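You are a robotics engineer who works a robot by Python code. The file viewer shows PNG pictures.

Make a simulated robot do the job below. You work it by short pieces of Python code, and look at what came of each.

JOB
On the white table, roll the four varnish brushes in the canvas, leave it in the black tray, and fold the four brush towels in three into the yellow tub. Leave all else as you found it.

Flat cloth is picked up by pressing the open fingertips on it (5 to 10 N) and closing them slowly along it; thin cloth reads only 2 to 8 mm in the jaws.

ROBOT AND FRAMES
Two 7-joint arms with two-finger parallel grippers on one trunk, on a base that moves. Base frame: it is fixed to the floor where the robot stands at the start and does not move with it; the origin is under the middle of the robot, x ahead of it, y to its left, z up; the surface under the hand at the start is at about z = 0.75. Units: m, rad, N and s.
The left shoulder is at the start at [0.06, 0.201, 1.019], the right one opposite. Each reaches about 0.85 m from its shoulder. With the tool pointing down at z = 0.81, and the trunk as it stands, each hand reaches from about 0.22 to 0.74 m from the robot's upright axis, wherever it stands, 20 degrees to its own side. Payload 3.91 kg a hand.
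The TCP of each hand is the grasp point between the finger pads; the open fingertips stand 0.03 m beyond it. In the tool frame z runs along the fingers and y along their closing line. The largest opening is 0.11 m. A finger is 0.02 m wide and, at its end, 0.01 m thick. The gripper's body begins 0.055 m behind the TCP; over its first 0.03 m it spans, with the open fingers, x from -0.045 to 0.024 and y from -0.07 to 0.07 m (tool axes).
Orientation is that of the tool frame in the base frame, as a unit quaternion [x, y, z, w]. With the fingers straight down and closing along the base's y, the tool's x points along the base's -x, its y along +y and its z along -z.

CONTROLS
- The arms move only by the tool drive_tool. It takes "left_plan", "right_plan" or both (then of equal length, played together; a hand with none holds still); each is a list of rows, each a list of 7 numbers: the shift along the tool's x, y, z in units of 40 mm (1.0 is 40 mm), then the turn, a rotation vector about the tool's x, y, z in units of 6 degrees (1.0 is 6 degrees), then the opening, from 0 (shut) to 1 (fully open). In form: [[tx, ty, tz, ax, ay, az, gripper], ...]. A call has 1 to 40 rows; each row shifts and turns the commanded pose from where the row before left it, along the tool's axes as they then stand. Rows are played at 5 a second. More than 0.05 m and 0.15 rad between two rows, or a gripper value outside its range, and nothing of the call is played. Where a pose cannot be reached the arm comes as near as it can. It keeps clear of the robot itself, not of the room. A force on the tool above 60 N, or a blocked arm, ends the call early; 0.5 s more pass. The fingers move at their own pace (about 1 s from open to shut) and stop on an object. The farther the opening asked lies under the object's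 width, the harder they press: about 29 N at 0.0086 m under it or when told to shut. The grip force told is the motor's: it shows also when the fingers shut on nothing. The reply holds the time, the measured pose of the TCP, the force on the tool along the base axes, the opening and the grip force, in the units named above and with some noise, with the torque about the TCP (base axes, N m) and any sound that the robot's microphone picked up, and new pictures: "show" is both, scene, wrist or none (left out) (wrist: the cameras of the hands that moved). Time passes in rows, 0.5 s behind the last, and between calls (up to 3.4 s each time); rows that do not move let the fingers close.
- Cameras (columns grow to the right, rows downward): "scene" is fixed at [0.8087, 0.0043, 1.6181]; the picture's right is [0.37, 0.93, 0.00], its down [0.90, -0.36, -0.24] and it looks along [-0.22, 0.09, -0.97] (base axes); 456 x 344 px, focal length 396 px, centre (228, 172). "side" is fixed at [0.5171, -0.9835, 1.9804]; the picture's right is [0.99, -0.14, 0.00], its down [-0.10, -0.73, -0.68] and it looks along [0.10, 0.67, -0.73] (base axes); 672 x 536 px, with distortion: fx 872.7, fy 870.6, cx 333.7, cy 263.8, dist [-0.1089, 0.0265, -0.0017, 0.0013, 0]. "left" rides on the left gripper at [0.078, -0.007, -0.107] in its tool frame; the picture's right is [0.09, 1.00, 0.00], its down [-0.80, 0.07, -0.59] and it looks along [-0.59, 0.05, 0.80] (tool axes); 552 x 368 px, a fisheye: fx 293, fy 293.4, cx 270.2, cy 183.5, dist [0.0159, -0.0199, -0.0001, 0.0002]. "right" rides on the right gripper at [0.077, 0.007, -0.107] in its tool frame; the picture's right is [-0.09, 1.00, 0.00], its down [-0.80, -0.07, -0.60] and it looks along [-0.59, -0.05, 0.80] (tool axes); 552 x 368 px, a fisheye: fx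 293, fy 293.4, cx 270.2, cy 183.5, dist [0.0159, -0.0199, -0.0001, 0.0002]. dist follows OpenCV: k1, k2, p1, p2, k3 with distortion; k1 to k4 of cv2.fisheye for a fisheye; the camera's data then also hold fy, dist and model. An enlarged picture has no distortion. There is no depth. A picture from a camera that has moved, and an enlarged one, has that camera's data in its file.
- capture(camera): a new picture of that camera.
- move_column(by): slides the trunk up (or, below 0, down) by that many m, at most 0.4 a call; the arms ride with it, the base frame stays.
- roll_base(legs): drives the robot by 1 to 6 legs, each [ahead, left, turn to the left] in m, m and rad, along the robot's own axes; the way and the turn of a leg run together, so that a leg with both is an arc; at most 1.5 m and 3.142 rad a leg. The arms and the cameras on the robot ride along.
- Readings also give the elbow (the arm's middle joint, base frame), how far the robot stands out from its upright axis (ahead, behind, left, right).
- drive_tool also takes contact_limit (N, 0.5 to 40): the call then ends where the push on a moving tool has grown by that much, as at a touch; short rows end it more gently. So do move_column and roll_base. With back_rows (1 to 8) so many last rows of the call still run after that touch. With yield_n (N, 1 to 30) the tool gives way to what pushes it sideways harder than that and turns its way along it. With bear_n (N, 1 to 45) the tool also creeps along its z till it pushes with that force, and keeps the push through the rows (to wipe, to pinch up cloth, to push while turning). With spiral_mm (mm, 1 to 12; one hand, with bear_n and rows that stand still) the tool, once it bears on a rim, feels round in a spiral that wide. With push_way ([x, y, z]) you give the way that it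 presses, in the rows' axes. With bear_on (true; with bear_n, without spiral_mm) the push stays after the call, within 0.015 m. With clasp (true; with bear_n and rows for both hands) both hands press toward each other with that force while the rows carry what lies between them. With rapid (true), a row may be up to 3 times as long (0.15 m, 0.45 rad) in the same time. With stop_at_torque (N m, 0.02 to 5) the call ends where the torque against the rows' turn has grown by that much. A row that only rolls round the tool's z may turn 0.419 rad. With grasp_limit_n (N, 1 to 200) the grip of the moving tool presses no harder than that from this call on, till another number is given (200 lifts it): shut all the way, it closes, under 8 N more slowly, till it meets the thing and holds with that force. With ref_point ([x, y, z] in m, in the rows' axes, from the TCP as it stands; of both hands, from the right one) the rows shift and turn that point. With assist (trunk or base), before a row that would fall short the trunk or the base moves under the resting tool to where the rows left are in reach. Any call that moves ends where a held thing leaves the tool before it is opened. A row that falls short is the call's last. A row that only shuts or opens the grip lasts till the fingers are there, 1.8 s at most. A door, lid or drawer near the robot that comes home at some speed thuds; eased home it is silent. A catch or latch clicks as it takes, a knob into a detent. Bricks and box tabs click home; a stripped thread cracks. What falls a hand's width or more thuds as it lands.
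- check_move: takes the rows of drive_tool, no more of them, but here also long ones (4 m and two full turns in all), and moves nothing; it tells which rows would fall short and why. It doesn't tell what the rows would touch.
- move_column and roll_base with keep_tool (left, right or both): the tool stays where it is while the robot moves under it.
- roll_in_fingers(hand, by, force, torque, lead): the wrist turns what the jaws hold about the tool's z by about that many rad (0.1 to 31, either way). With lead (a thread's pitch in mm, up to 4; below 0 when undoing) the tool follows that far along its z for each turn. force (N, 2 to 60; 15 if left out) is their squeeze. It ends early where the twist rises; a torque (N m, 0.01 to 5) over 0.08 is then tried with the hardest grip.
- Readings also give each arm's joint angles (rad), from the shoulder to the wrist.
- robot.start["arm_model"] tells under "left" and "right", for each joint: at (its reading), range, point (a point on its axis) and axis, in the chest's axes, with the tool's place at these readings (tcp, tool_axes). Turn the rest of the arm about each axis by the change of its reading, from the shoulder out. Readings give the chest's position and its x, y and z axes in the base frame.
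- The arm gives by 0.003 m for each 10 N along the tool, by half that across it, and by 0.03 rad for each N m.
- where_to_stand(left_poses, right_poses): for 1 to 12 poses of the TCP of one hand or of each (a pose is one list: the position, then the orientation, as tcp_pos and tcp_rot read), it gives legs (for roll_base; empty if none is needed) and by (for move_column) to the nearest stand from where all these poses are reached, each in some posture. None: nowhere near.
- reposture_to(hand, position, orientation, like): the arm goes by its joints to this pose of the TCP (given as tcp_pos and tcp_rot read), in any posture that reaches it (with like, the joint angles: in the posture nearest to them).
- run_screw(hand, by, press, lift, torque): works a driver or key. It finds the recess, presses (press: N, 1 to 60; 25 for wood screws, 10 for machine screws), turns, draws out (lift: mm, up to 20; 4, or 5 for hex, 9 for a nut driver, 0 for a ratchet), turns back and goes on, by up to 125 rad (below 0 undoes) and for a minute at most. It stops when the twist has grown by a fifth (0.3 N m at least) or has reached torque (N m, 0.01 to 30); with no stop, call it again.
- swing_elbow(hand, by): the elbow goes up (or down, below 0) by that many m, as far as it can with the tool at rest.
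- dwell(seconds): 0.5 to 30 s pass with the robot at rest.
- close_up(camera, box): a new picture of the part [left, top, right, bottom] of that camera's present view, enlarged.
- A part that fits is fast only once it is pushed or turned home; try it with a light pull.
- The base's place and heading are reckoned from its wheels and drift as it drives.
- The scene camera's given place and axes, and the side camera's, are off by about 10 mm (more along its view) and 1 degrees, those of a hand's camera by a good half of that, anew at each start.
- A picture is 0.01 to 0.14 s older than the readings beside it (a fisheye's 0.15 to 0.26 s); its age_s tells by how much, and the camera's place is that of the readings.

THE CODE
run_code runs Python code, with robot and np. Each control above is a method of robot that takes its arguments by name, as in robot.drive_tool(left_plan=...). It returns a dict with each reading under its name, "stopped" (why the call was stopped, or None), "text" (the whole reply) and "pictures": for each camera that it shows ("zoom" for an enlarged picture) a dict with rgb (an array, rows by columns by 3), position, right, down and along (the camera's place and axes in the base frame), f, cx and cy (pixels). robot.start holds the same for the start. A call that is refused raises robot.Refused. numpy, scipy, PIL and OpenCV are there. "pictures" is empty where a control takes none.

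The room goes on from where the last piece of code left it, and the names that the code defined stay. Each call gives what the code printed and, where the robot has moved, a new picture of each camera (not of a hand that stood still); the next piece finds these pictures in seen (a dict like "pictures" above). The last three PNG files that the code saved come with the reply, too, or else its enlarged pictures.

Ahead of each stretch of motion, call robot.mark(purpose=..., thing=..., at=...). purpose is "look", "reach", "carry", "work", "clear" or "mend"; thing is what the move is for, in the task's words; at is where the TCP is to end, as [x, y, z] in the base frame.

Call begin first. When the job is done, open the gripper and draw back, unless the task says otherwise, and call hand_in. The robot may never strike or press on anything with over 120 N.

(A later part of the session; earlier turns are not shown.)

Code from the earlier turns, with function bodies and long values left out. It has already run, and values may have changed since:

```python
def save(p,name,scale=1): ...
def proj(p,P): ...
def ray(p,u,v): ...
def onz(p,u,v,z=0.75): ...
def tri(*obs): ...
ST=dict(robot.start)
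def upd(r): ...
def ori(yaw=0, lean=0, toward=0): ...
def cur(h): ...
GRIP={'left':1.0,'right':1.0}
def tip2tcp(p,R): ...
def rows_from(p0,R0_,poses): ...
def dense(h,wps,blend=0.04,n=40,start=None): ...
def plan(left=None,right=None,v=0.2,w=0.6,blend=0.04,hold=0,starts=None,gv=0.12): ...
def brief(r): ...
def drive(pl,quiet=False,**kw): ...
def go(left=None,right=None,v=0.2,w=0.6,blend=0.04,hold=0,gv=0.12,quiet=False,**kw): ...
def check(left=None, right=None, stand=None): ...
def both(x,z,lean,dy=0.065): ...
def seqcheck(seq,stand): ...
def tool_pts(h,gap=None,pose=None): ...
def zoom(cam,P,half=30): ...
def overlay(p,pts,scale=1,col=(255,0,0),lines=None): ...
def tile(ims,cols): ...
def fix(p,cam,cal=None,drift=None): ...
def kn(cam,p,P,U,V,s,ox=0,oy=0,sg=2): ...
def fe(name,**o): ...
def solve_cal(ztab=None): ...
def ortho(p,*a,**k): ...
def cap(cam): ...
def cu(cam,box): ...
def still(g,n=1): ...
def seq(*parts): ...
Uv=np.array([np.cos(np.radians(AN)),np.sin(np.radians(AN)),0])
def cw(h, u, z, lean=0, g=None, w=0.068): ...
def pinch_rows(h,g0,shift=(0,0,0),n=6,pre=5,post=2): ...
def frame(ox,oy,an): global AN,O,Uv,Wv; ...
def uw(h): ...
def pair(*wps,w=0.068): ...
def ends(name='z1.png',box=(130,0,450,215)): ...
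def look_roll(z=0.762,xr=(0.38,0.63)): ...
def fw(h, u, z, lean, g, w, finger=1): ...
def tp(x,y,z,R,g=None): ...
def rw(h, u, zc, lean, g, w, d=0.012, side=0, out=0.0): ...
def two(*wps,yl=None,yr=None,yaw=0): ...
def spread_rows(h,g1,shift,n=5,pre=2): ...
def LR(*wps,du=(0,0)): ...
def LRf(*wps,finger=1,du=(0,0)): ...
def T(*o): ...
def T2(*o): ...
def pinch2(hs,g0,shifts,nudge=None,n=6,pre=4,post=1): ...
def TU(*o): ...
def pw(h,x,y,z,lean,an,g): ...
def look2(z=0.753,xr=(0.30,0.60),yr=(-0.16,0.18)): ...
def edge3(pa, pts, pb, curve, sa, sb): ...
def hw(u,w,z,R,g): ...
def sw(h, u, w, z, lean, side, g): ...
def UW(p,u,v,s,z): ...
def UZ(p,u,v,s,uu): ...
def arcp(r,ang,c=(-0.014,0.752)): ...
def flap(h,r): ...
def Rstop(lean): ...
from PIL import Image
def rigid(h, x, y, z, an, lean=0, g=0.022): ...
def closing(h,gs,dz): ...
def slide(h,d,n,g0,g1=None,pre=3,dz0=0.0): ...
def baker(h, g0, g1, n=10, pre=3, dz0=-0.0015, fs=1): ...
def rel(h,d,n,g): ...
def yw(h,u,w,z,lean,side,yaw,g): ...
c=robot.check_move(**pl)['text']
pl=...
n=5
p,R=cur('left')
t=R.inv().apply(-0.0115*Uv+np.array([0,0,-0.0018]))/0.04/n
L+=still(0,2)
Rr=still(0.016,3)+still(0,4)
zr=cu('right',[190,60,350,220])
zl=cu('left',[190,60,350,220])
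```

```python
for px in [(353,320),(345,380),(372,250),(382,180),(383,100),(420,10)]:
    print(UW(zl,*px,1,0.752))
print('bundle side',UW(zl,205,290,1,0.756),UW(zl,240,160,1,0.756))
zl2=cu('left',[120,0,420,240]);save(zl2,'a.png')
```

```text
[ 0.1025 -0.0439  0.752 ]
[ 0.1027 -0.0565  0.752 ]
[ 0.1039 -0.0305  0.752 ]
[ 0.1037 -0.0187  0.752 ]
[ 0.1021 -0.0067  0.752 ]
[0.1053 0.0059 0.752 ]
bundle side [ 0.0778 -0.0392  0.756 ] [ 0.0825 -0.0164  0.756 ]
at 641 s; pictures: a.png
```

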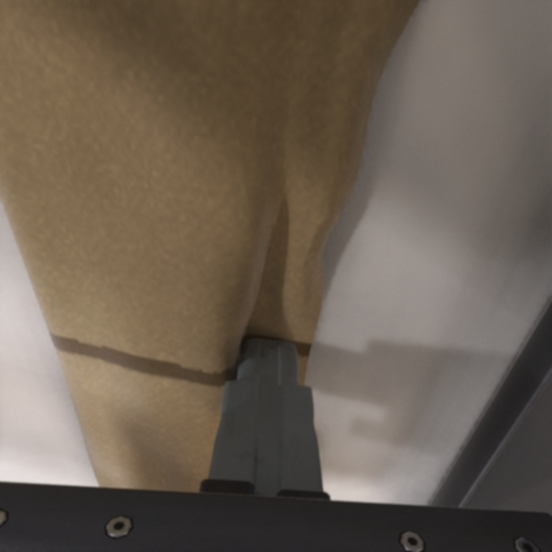

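```python
GRIP['left']=0;GRIP['right']=0
drive({'left_plan':still(0,3)+rel('left',0.02*Uv,4,0)+still(0,2)},bear_n=8);print(uw('left'),uw('right'))
zl2=cu('left',[120,0,420,240]);zr=cu('right',[150,40,400,240])
tile([Image.fromarray(zr['rgb']),Image.fromarray(zl2['rgb'])],2).save('a.png')
```

```text
t=643.2 stopped=None
 left p=[0.579, -0.0524, 0.7828] F=[-1.9, 0.0, 9.3] gap=0.0000 gf=21.1 j=[-0.69, 1.28, -0.5, 1.19, 0.31, 0.98, -1.29]
 right p=[0.5374, -0.1512, 0.7938] F=[0.0, 0.0, 0.2] gap=0.0048 gf=28.8 j=[0.17, 0.81, 0.19, 1.75, -0.39, 0.62, -1.29]
 base [0.0583, 0.0003, -0.002] chest z 1.019
 left joints allow a turn about the tool's z of: [2.269, -4.712]
[ 0.1058 -0.051   0.753 ] [ 0.0674 -0.1403  0.7649]
at 643 s; pictures: scene, left, side, a.png
```

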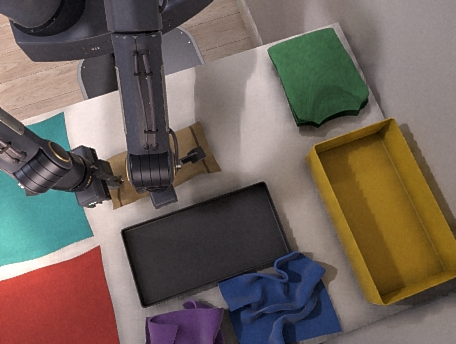

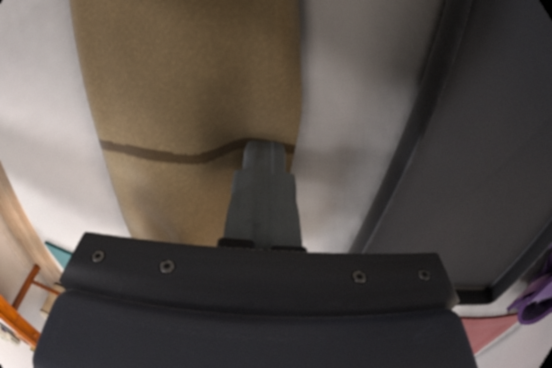

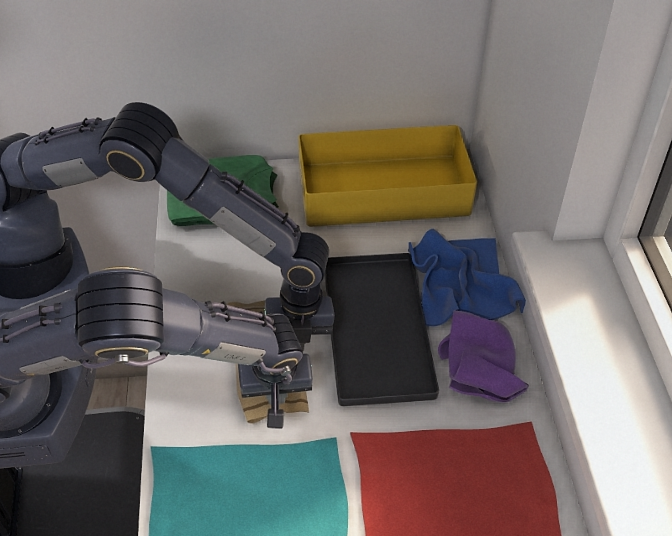

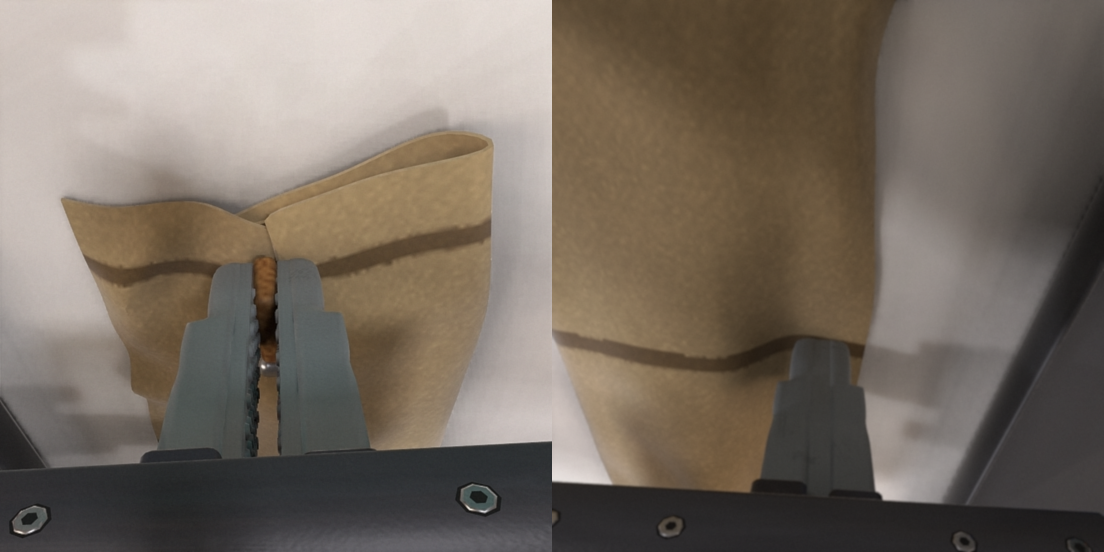

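```python
pl=plan(left=[sw('left',0.106,-0.051,0.763,4,2,0.0),sw('left',0.1085,-0.051,0.762,2,1,0.032),sw('left',0.1085,-0.051,0.759,1,0,0.033)],v=0.06,blend=0.003)
drive(pl);print(uw('left'),uw('right'))
zl=cu('left',[190,60,350,220]);save(zl,'a.png')
```

```text
t=644.3 stopped=None
 left p=[0.5788, -0.0532, 0.786] F=[0.2, 0.3, 0.4] gap=0.0332 gf=0.0 j=[-0.76, 1.26, -0.54, 1.26, 0.28, 0.89, -1.24]
 right p=[0.5375, -0.1513, 0.7939] F=[-0.1, -0.1, 0.1] gap=0.0048 gf=29.2 j=[0.17, 0.81, 0.19, 1.75, -0.39, 0.62, -1.29]
 base [0.0583, 0.0004, -0.002] chest z 1.019
 left joints allow a turn about the tool's z of: [2.443, -4.712]
[ 0.1084 -0.0503  0.756 ] [ 0.0675 -0.1403  0.765 ]
at 644 s; pictures: scene, left, side, a.png
```

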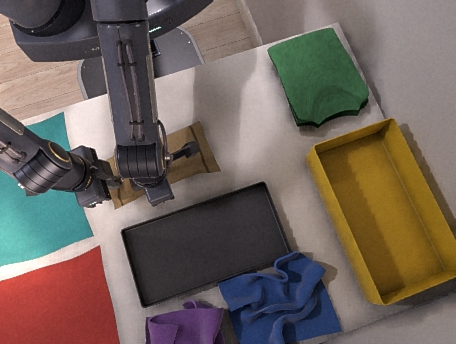

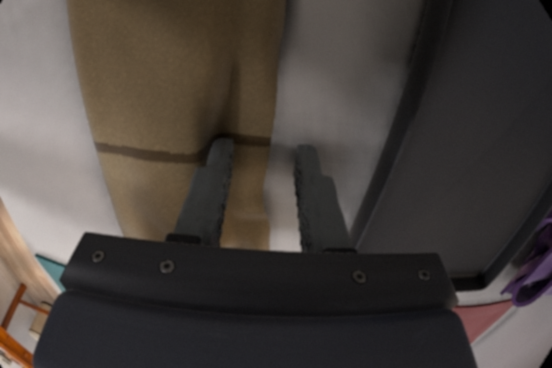

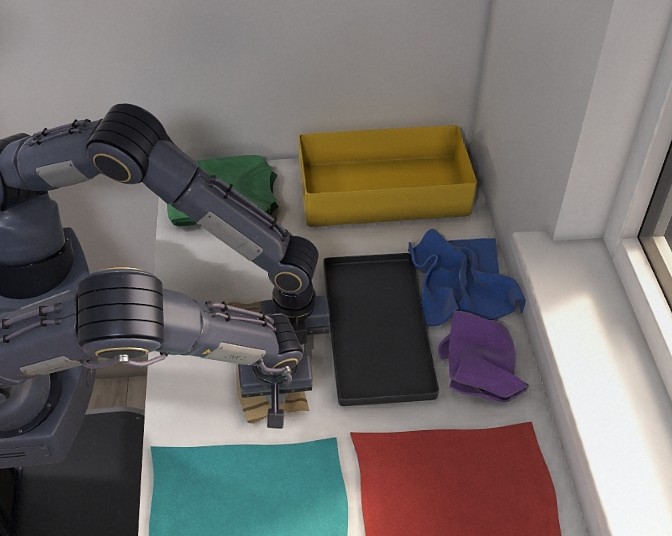

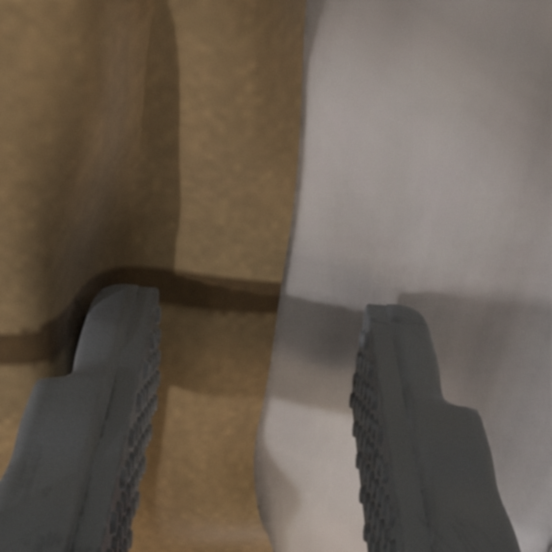

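```python
def ff(h,uf,w,zf,lean,g,side=0):
    l=np.radians(lean);return sw(h,uf-g/2*np.cos(l),w,zf+g/2*np.sin(l),lean,side,g)
pl=plan(left=[ff('left',0.122,-0.051,0.765,4,0.028),ff('left',0.100,-0.051,0.764,8,0.008),ff('left',0.100,-0.051,0.7555,8,0.008)],v=0.08,blend=0.004)
drive(pl,quiet=True);print(uw('left'),ST['left_finger_gap'])
zl=cu('left',[190,60,350,220]);save(zl,'a.png')
```

```text
[ 0.0959 -0.051   0.7558] 0.0014
at 645 s; pictures: scene, left, side, a.png
```

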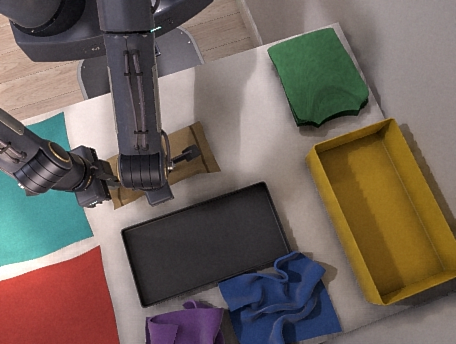

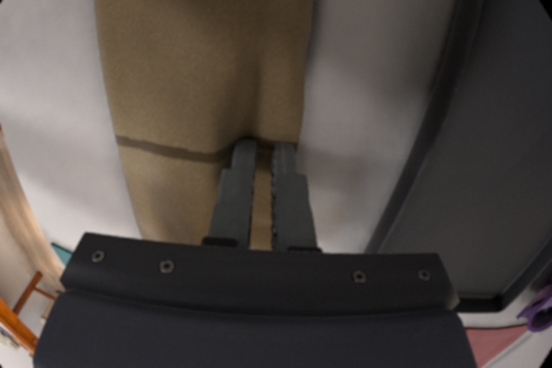

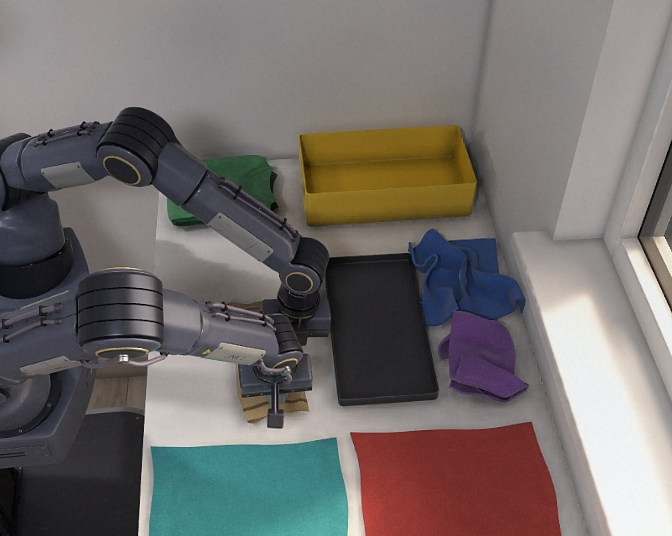

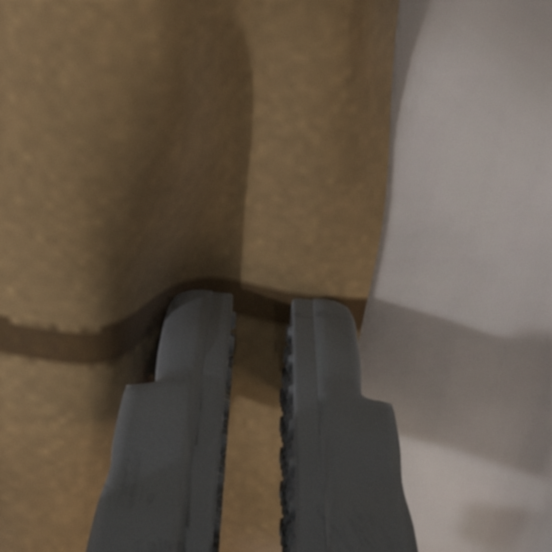

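```python
h='left';p,R=cur(h)
P0_=ff(h,0.100,-0.051,0.7555,8,0.008)
poses=[]
def add(w_): poses.append((w_[0],w_[1],w_[2]/0.11))
for i in range(4): add(ff(h,0.100,-0.051,0.7535,8,0.008))
for i in range(1,6): g=0.008+0.028*i/5; add(ff(h,0.100+0.028*i/5,-0.051,0.7535,8,g))
for i in range(1,4): add(ff(h,0.128,-0.051,0.7535-0.001*i/3,8-8*i/3,0.036))
for i in range(2): add(ff(h,0.128,-0.051,0.7525,0,0.036))
for i in range(1,7): g=0.036*(1-i/6); add(ff(h,0.092+g,-0.051,0.7525,0,g))
add(ff(h,0.092,-0.051,0.7525,0,0))
rows=rows_from(P0_[0],P0_[1],poses)
drive({'left_plan':rows},bear_n=7.5);GRIP['left']=0;print(uw('left'),uw('right'))
zl=cu('left',[120,0,420,240]);zr=cu('right',[150,40,400,240])
tile([Image.fromarray(zr['rgb']),Image.fromarray(zl['rgb'])],2).save('a.png')
```

```text
t=650.3 stopped=None
 left p=[0.5632, -0.0542, 0.7817] F=[1.6, 0.5, 8.7] gap=0.0000 gf=17.5 j=[-0.79, 1.24, -0.52, 1.34, 0.26, 0.81, -1.22]
 right p=[0.5374, -0.1511, 0.7939] F=[-0.2, -0.1, 0.3] gap=0.0048 gf=29.2 j=[0.17, 0.81, 0.19, 1.75, -0.39, 0.62, -1.29]
 base [0.0583, 0.0004, -0.002] chest z 1.019
 left joints allow a turn about the tool's z of: [2.443, -4.712]
[ 0.0934 -0.0512  0.7517] [ 0.0674 -0.1401  0.765 ]
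at 650 s; pictures: scene, left, side, a.png
```

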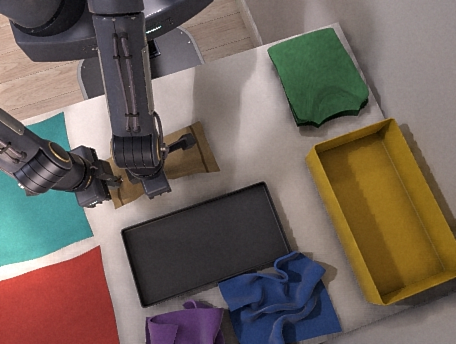

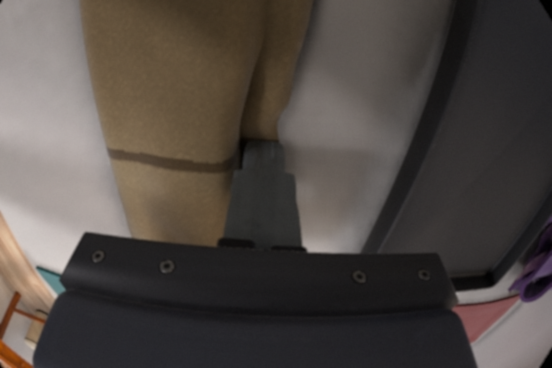

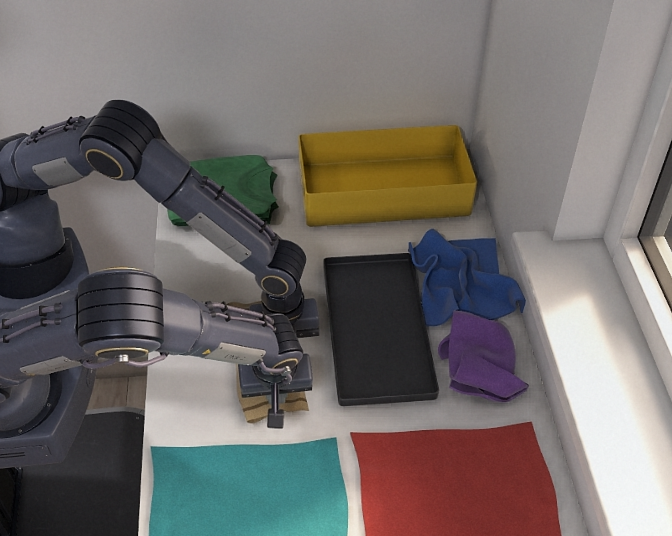

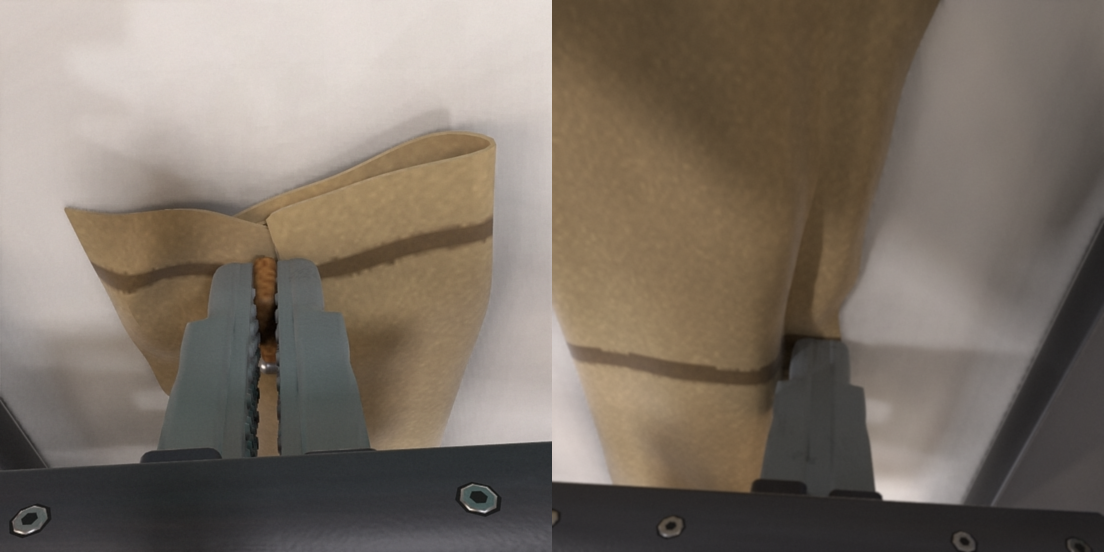

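```python
def nf(h,un,w,zn,lean,g,side=0):
    l=np.radians(lean);return sw(h,un+g/2*np.cos(l),w,zn-g/2*np.sin(l),lean,side,g)
h='left';W_=-0.051;Z=0.752
P0_=ff(h,0.0934,W_,Z,0,0.0);poses=[]
for i in range(1,3): add(ff(h,0.0934,W_,Z+0.0005*i,4*i,0))
for i in range(1,5): add(ff(h,0.0934+0.026*i/4,W_,Z+0.001,8,0.020*i/4))
add(ff(h,0.1194,W_,Z+0.001,8,0.02))
add(ff(h,0.1194,W_,Z+0.0005,4,0.02));add(ff(h,0.1194,W_,Z,0,0.02))
add(nf(h,0.0994,W_,Z+0.0003,-3,0.02));add(nf(h,0.0994,W_,Z+0.0006,-6,0.02));add(nf(h,0.0994,W_,Z+0.0006,-6,0.02))
for i in range(1,4): add(nf(h,0.0994,W_,Z+0.0006,-6,0.02+0.016*i/3))
add(nf(h,0.0994,W_,Z+0.0006,-6,0.036))
add(nf(h,0.0994,W_,Z+0.0003,-3,0.036));add(nf(h,0.0994,W_,Z,-0.3,0.036));add(nf(h,0.0994,W_,Z,-0.3,0.036))
drive({'left_plan':rows_from(P0_[0],P0_[1],poses)},bear_n=7.5,bear_on=True);print(uw('left'),uw('right'))
p,R=cur(h);print('lean',np.degrees(np.arcsin(-R.apply([0,0,1])@Uv)))
zl=cu('left',[190,60,350,220]);save(zl,'a.png')
```

```text
t=654.4 stopped=None
 left p=[0.5852, -0.0548, 0.7816] F=[-1.5, 0.2, 6.0] gap=0.0358 gf=1.0 j=[-0.74, 1.27, -0.51, 1.24, 0.23, 0.87, -1.21]
 right p=[0.5374, -0.1512, 0.7937] F=[-0.1, 0.0, 0.2] gap=0.0048 gf=28.9 j=[0.17, 0.81, 0.19, 1.75, -0.39, 0.62, -1.28]
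 base [0.0583, 0.0003, -0.002] chest z 1.019
 left joints allow a turn about the tool's z of: [2.443, -4.712]
[ 0.1153 -0.0518  0.7516] [ 0.0674 -0.1403  0.7648]
lean -0.24300652038988949
at 654 s; pictures: scene, left, side, a.png
```

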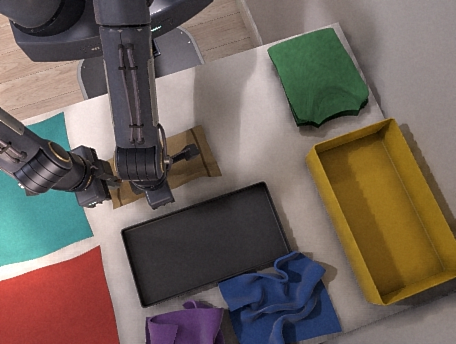

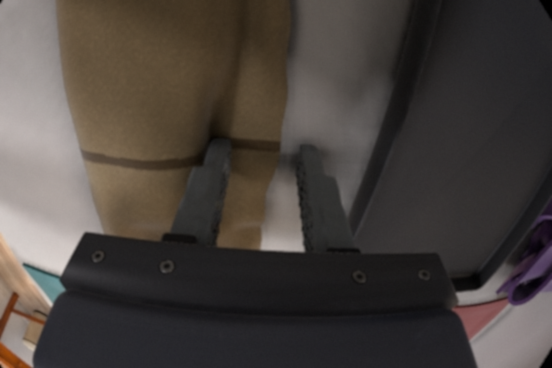

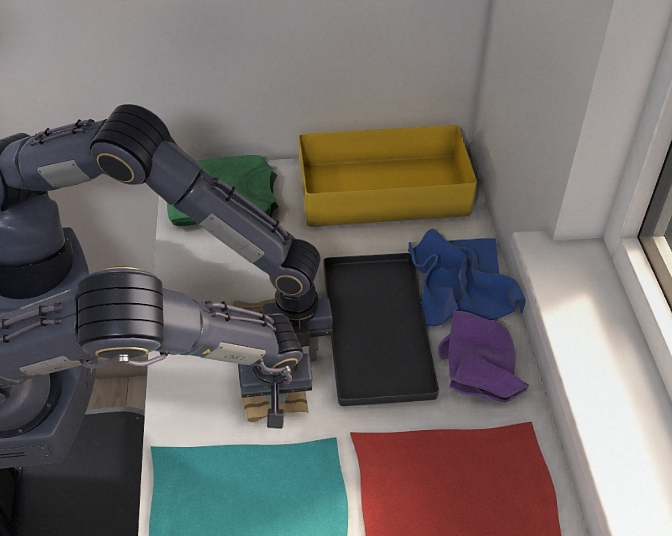

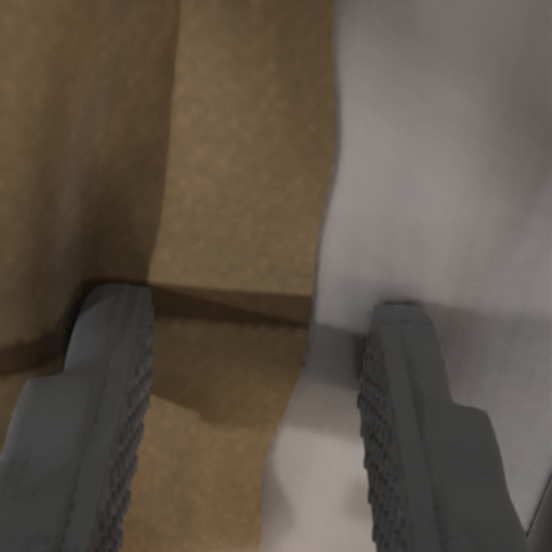

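```python
drive({'left_plan':pinch_rows('left',0.036,-0.018*Uv,n=6,pre=2,post=2)},bear_n=7.5);GRIP['left']=0;print(uw('left'),uw('right'))
zl=cu('left',[190,60,350,220]);save(zl,'a.png')
```

```text
t=656.6 stopped=None
 left p=[0.5684, -0.0545, 0.7816] F=[1.0, 0.7, 5.8] gap=0.0020 gf=28.8 j=[-0.77, 1.24, -0.5, 1.32, 0.23, 0.82, -1.2]
 right p=[0.5375, -0.1511, 0.7936] F=[0.3, 0.2, 0.2] gap=0.0048 gf=29.2 j=[0.17, 0.81, 0.19, 1.75, -0.39, 0.62, -1.29]
 base [0.0583, 0.0003, -0.002] chest z 1.019
 left joints allow a turn about the tool's z of: [2.443, -4.712]
[ 0.0987 -0.0515  0.7516] [ 0.0675 -0.1402  0.7647]
at 657 s; pictures: scene, left, side, a.png
```

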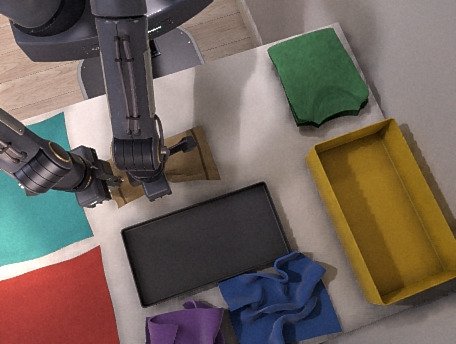

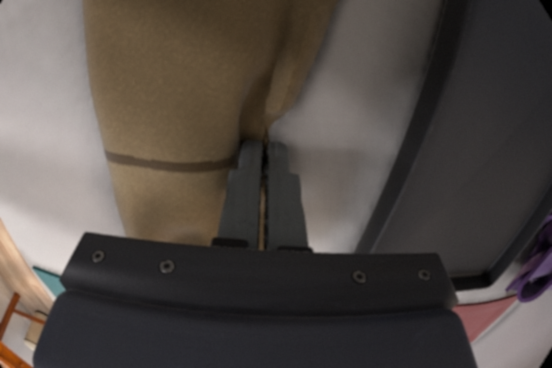

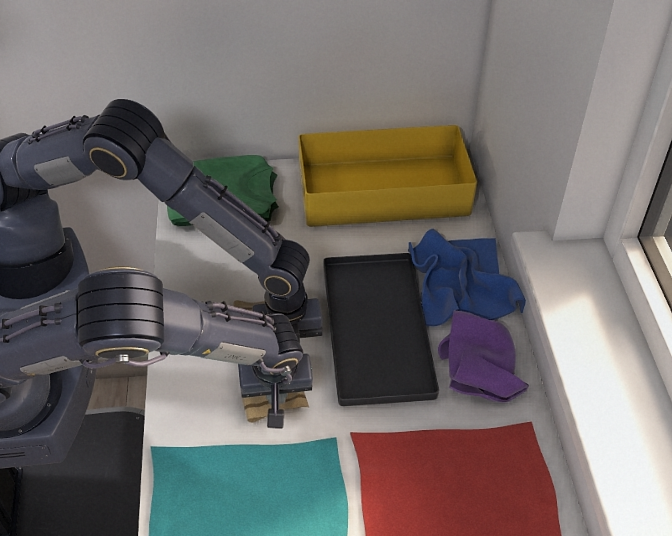

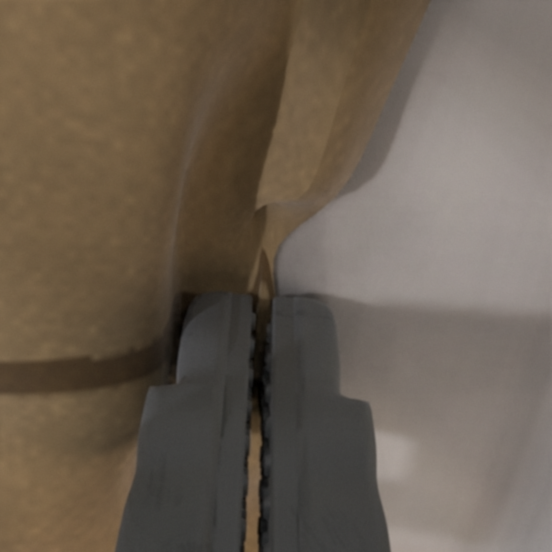

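```python
robot.mark(purpose='mend',thing='canvas flap, peeled off the green varnish brush',at=[0.51,-0.053,0.872])
pl=plan(left=[sw('left',0.094,-0.051,0.795,0,1,0),sw('left',0.072,-0.05,0.828,0,2,0),sw('left',0.04,-0.05,0.845,-3,3,0)],v=0.05,blend=0.02,hold=2)
c=robot.check_move(**pl)['text'];assert 'every row' in c,c
drive(pl,contact_limit=12);print(uw('left'),uw('right'))
zl=cu('left',[120,0,420,260]);zr=cu('right',[150,40,400,240])
tile([Image.fromarray(zr['rgb']),Image.fromarray(zl['rgb'])],2).save('a.png');save(cu('side',[200,330,330,430]),'b.png')
```

```text
t=662.0 stopped=None
 left p=[0.5082, -0.0519, 0.8702] F=[1.9, -3.5, -4.5] gap=0.0020 gf=28.7 j=[-0.94, 0.95, -0.53, 1.61, 0.22, 0.79, -1.16]
 right p=[0.5371, -0.1498, 0.7952] F=[-2.0, 3.8, 4.6] gap=0.0048 gf=29.2 j=[0.18, 0.81, 0.2, 1.75, -0.38, 0.62, -1.29]
 base [0.0583, 0.0003, -0.002] chest z 1.019
 left joints allow a turn about the tool's z of: [2.618, -4.712]
[ 0.0396 -0.0505  0.8403] [ 0.0671 -0.1387  0.7663]
at 662 s; pictures: scene, left, side, a.png, b.png
```

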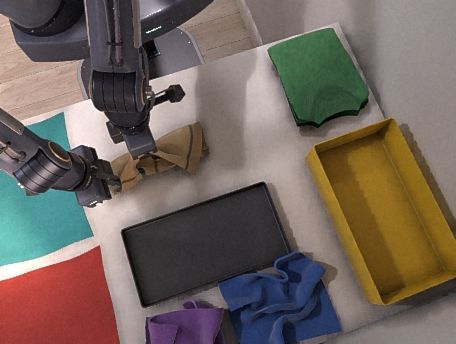

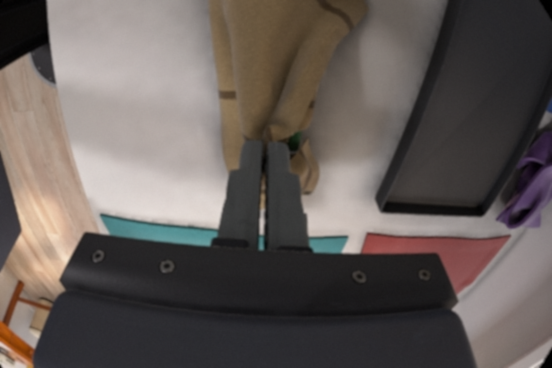

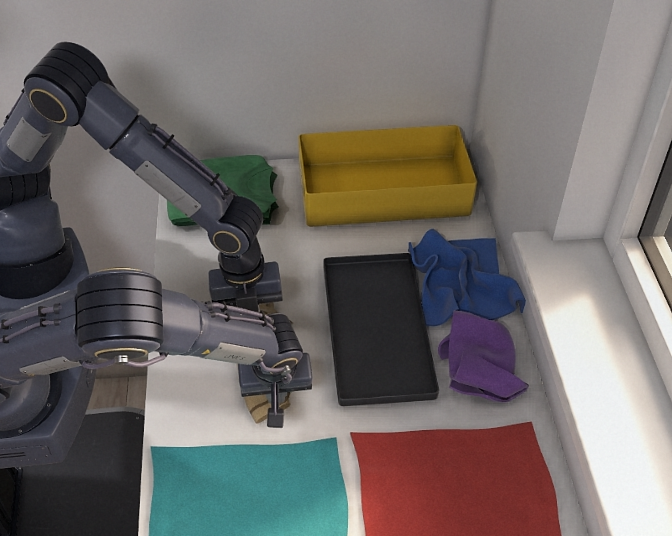

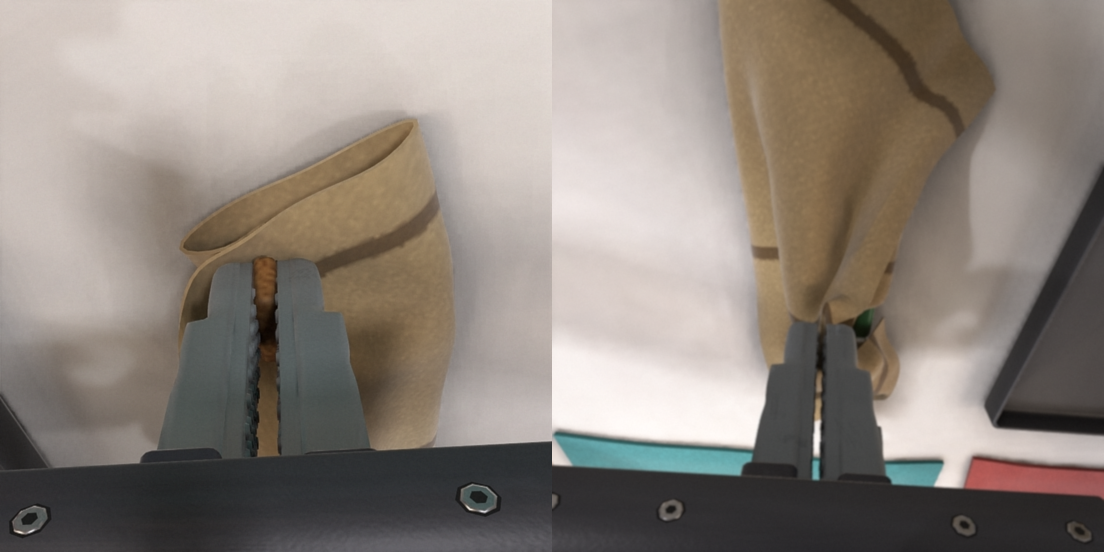

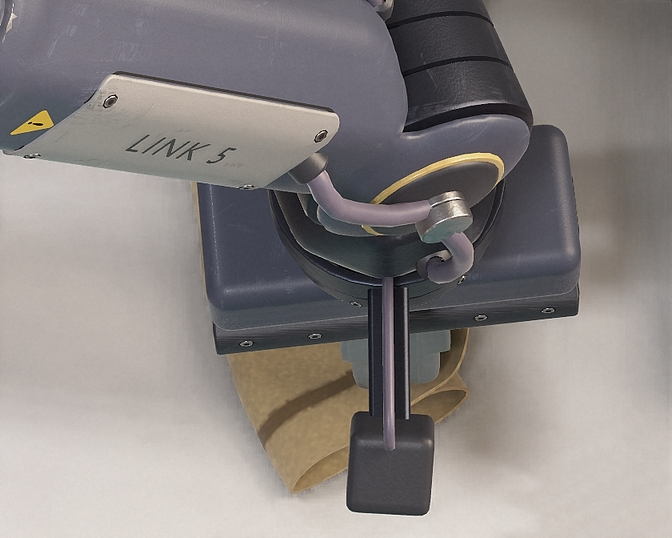

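```python
save(cu('scene',[90,115,220,215]),'a.png',2);save(cu('left',[240,110,340,210]),'b.png');save(cu('right',[210,90,320,200]),'c.png')
```

```text
at 662 s; pictures: a.png, b.png, c.png
```

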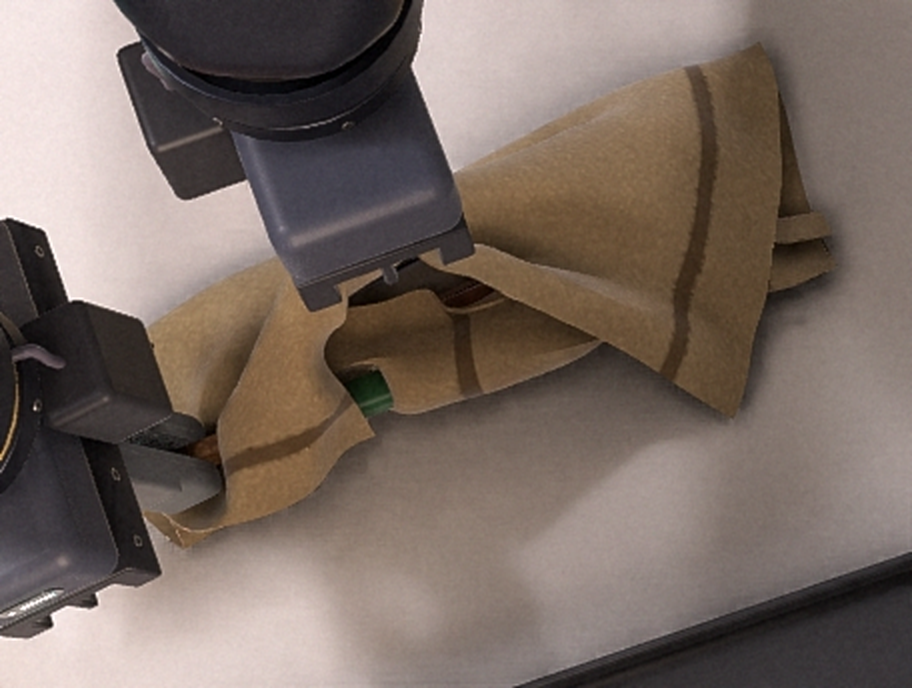

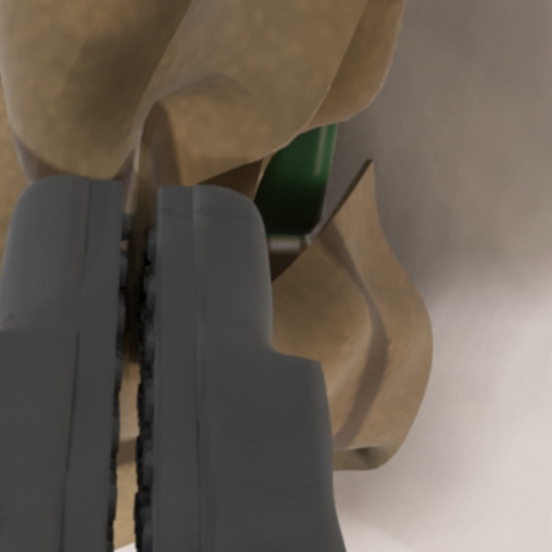

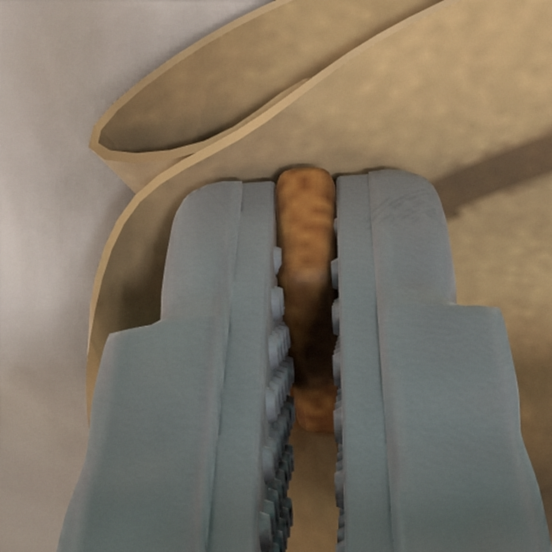

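```python
pl=plan(left=[sw('left',0.015,-0.052,0.856,-5,4,0),sw('left',-0.015,-0.054,0.855,-7,5,0)],v=0.04,blend=0.02,hold=2)
c=robot.check_move(**pl)['text'];assert 'every row' in c,c
drive(pl,contact_limit=9);print(uw('left'),uw('right'))
save(cu('scene',[90,110,220,215]),'a.png',2)
zl=cu('left',[120,0,420,260]);zr=cu('right',[150,40,400,240])
tile([Image.fromarray(zr['rgb']),Image.fromarray(zl['rgb'])],2).save('b.png')
```

```text
t=665.1 stopped=None
 left p=[0.4512, -0.0539, 0.8847] F=[3.1, -1.8, -2.7] gap=0.0020 gf=29.3 j=[-1.1, 0.83, -0.56, 1.85, 0.19, 0.63, -1.07]
 right p=[0.5367, -0.1505, 0.7946] F=[-3.2, 1.9, 3.2] gap=0.0048 gf=28.8 j=[0.18, 0.81, 0.2, 1.75, -0.39, 0.62, -1.29]
 base [0.0583, 0.0003, -0.002] chest z 1.019
 left joints allow a turn about the tool's z of: [2.967, -4.712]
[-0.0151 -0.0533  0.855 ] [ 0.0666 -0.1394  0.7657]
at 665 s; pictures: scene, left, side, a.png, b.png
```

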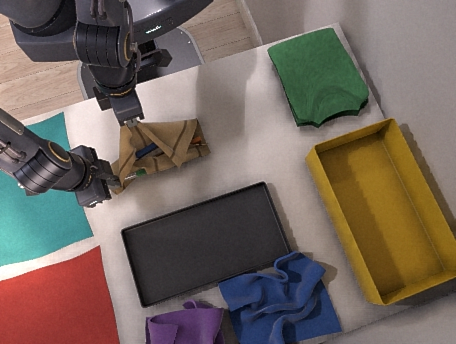

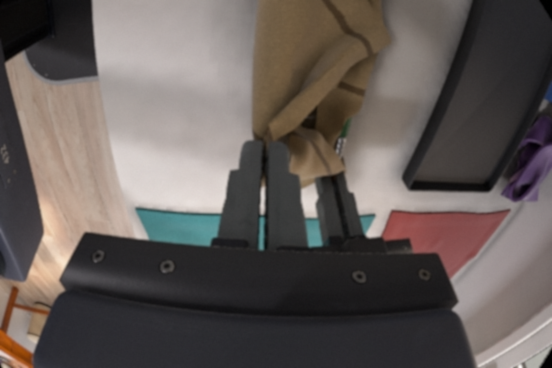

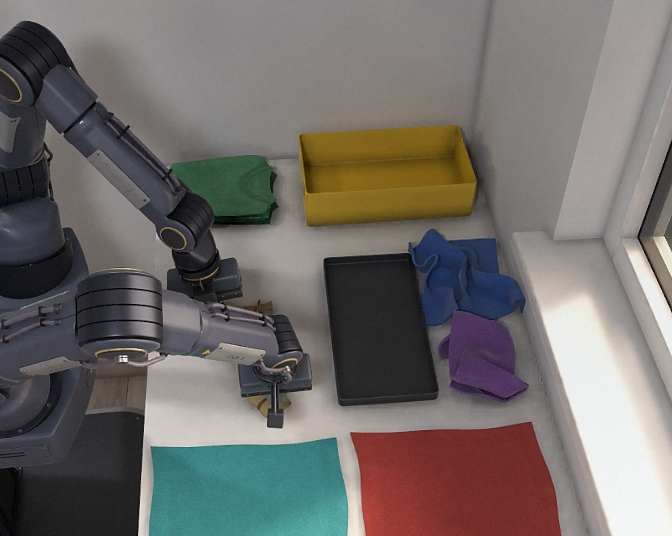

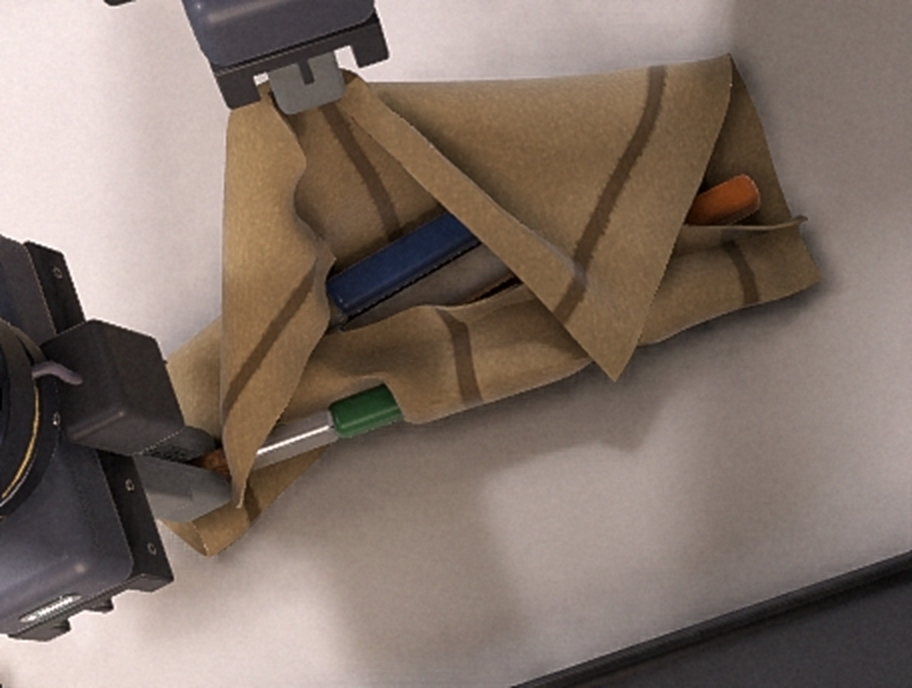

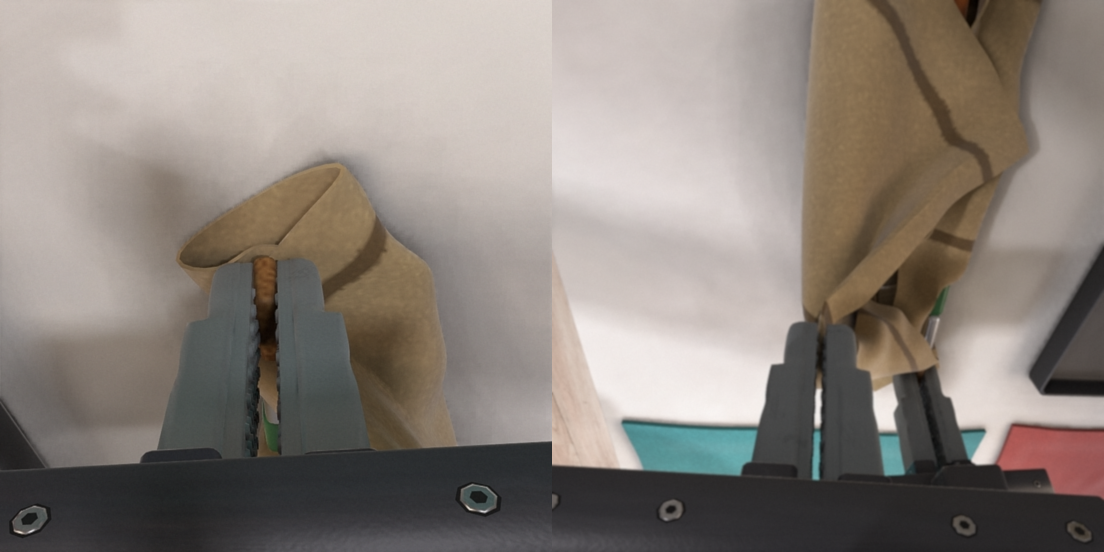

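```python
pl=plan(left=[sw('left',-0.045,-0.054,0.845,-8,6,0)],v=0.04,blend=0.02,hold=2)
c=robot.check_move(**pl)['text'];assert 'every row' in c,c
drive(pl,contact_limit=8);print(uw('left'),uw('right'))
save(cu('scene',[90,105,220,215]),'a.png',2)
zl=cu('left',[120,0,420,260]);zr=cu('right',[150,40,400,240])
tile([Image.fromarray(zr['rgb']),Image.fromarray(zl['rgb'])],2).save('b.png')
```

```text
t=667.4 stopped=stopped in row 6 (left hand): the force on the tool changed by as much as was asked; the commanded pose now lies on the row's line, as far along as the tool got
 left p=[0.4292, -0.0552, 0.8752] F=[5.5, -1.9, -3.5] gap=0.0020 gf=29.1 j=[-1.14, 0.81, -0.55, 1.95, 0.21, 0.52, -1.03]
 right p=[0.5328, -0.1486, 0.7962] F=[-4.8, 2.3, 3.4] gap=0.0048 gf=29.3 j=[0.18, 0.81, 0.21, 1.76, -0.38, 0.64, -1.3]
 base [0.0583, 0.0003, -0.002] chest z 1.019
 left joints allow a turn about the tool's z of: [2.967, -4.712] | stopped in row 6 (left hand): the force on the tool changed by as much as was asked; the commanded pose now lies on the row's line, as far along as the tool got
[-0.0362 -0.0554  0.8457] [ 0.0622 -0.1373  0.7674]
at 668 s; pictures: scene, right, left, side, a.png, b.png
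```

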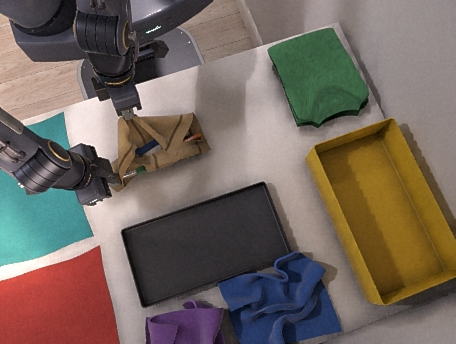

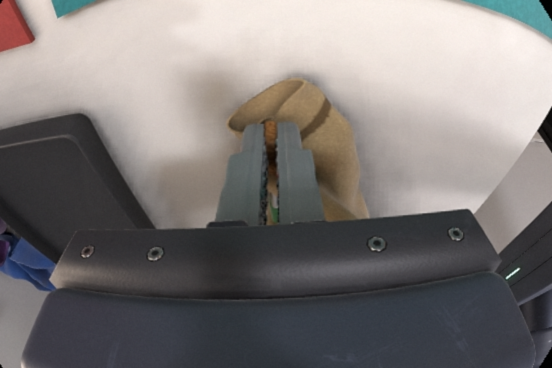

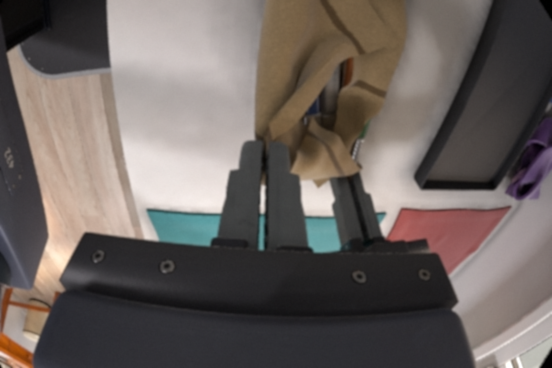

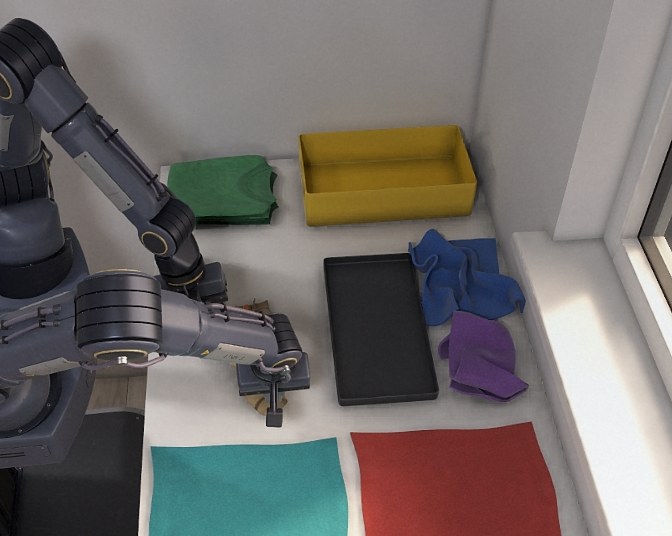

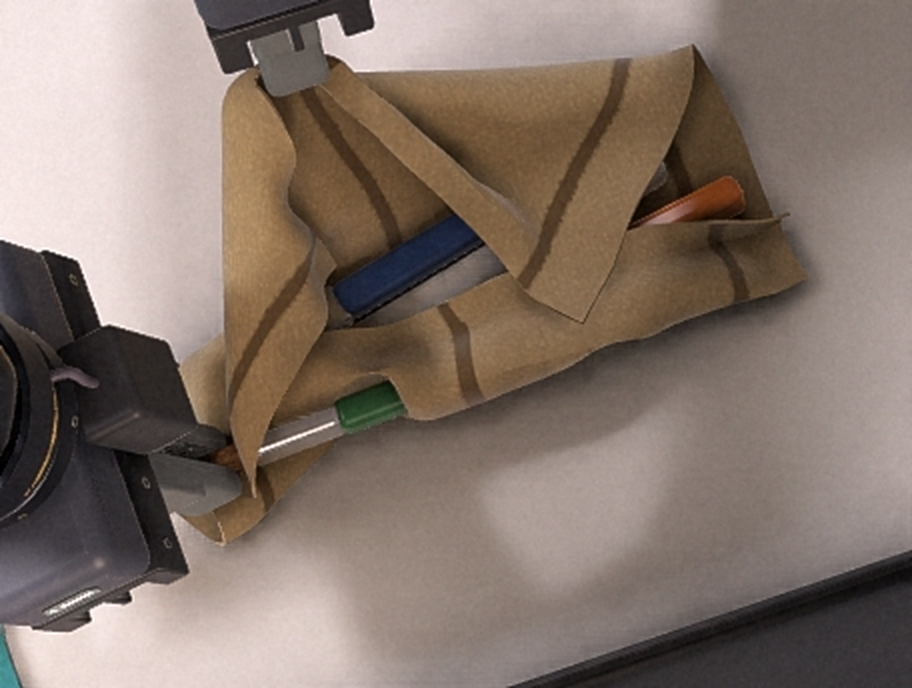

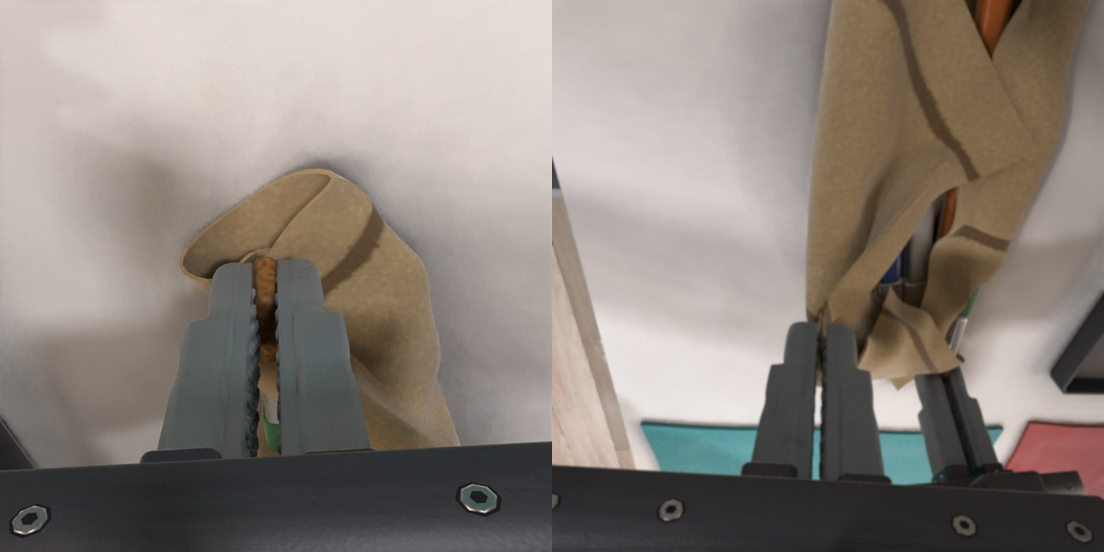

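```python
save(cu('scene',[105,160,150,200]),'a.png',2);save(cu('left',[310,130,400,220]),'b.png');save(cu('right',[225,80,315,170]),'c.png')
```

```text
at 668 s; pictures: a.png, b.png, c.png
```

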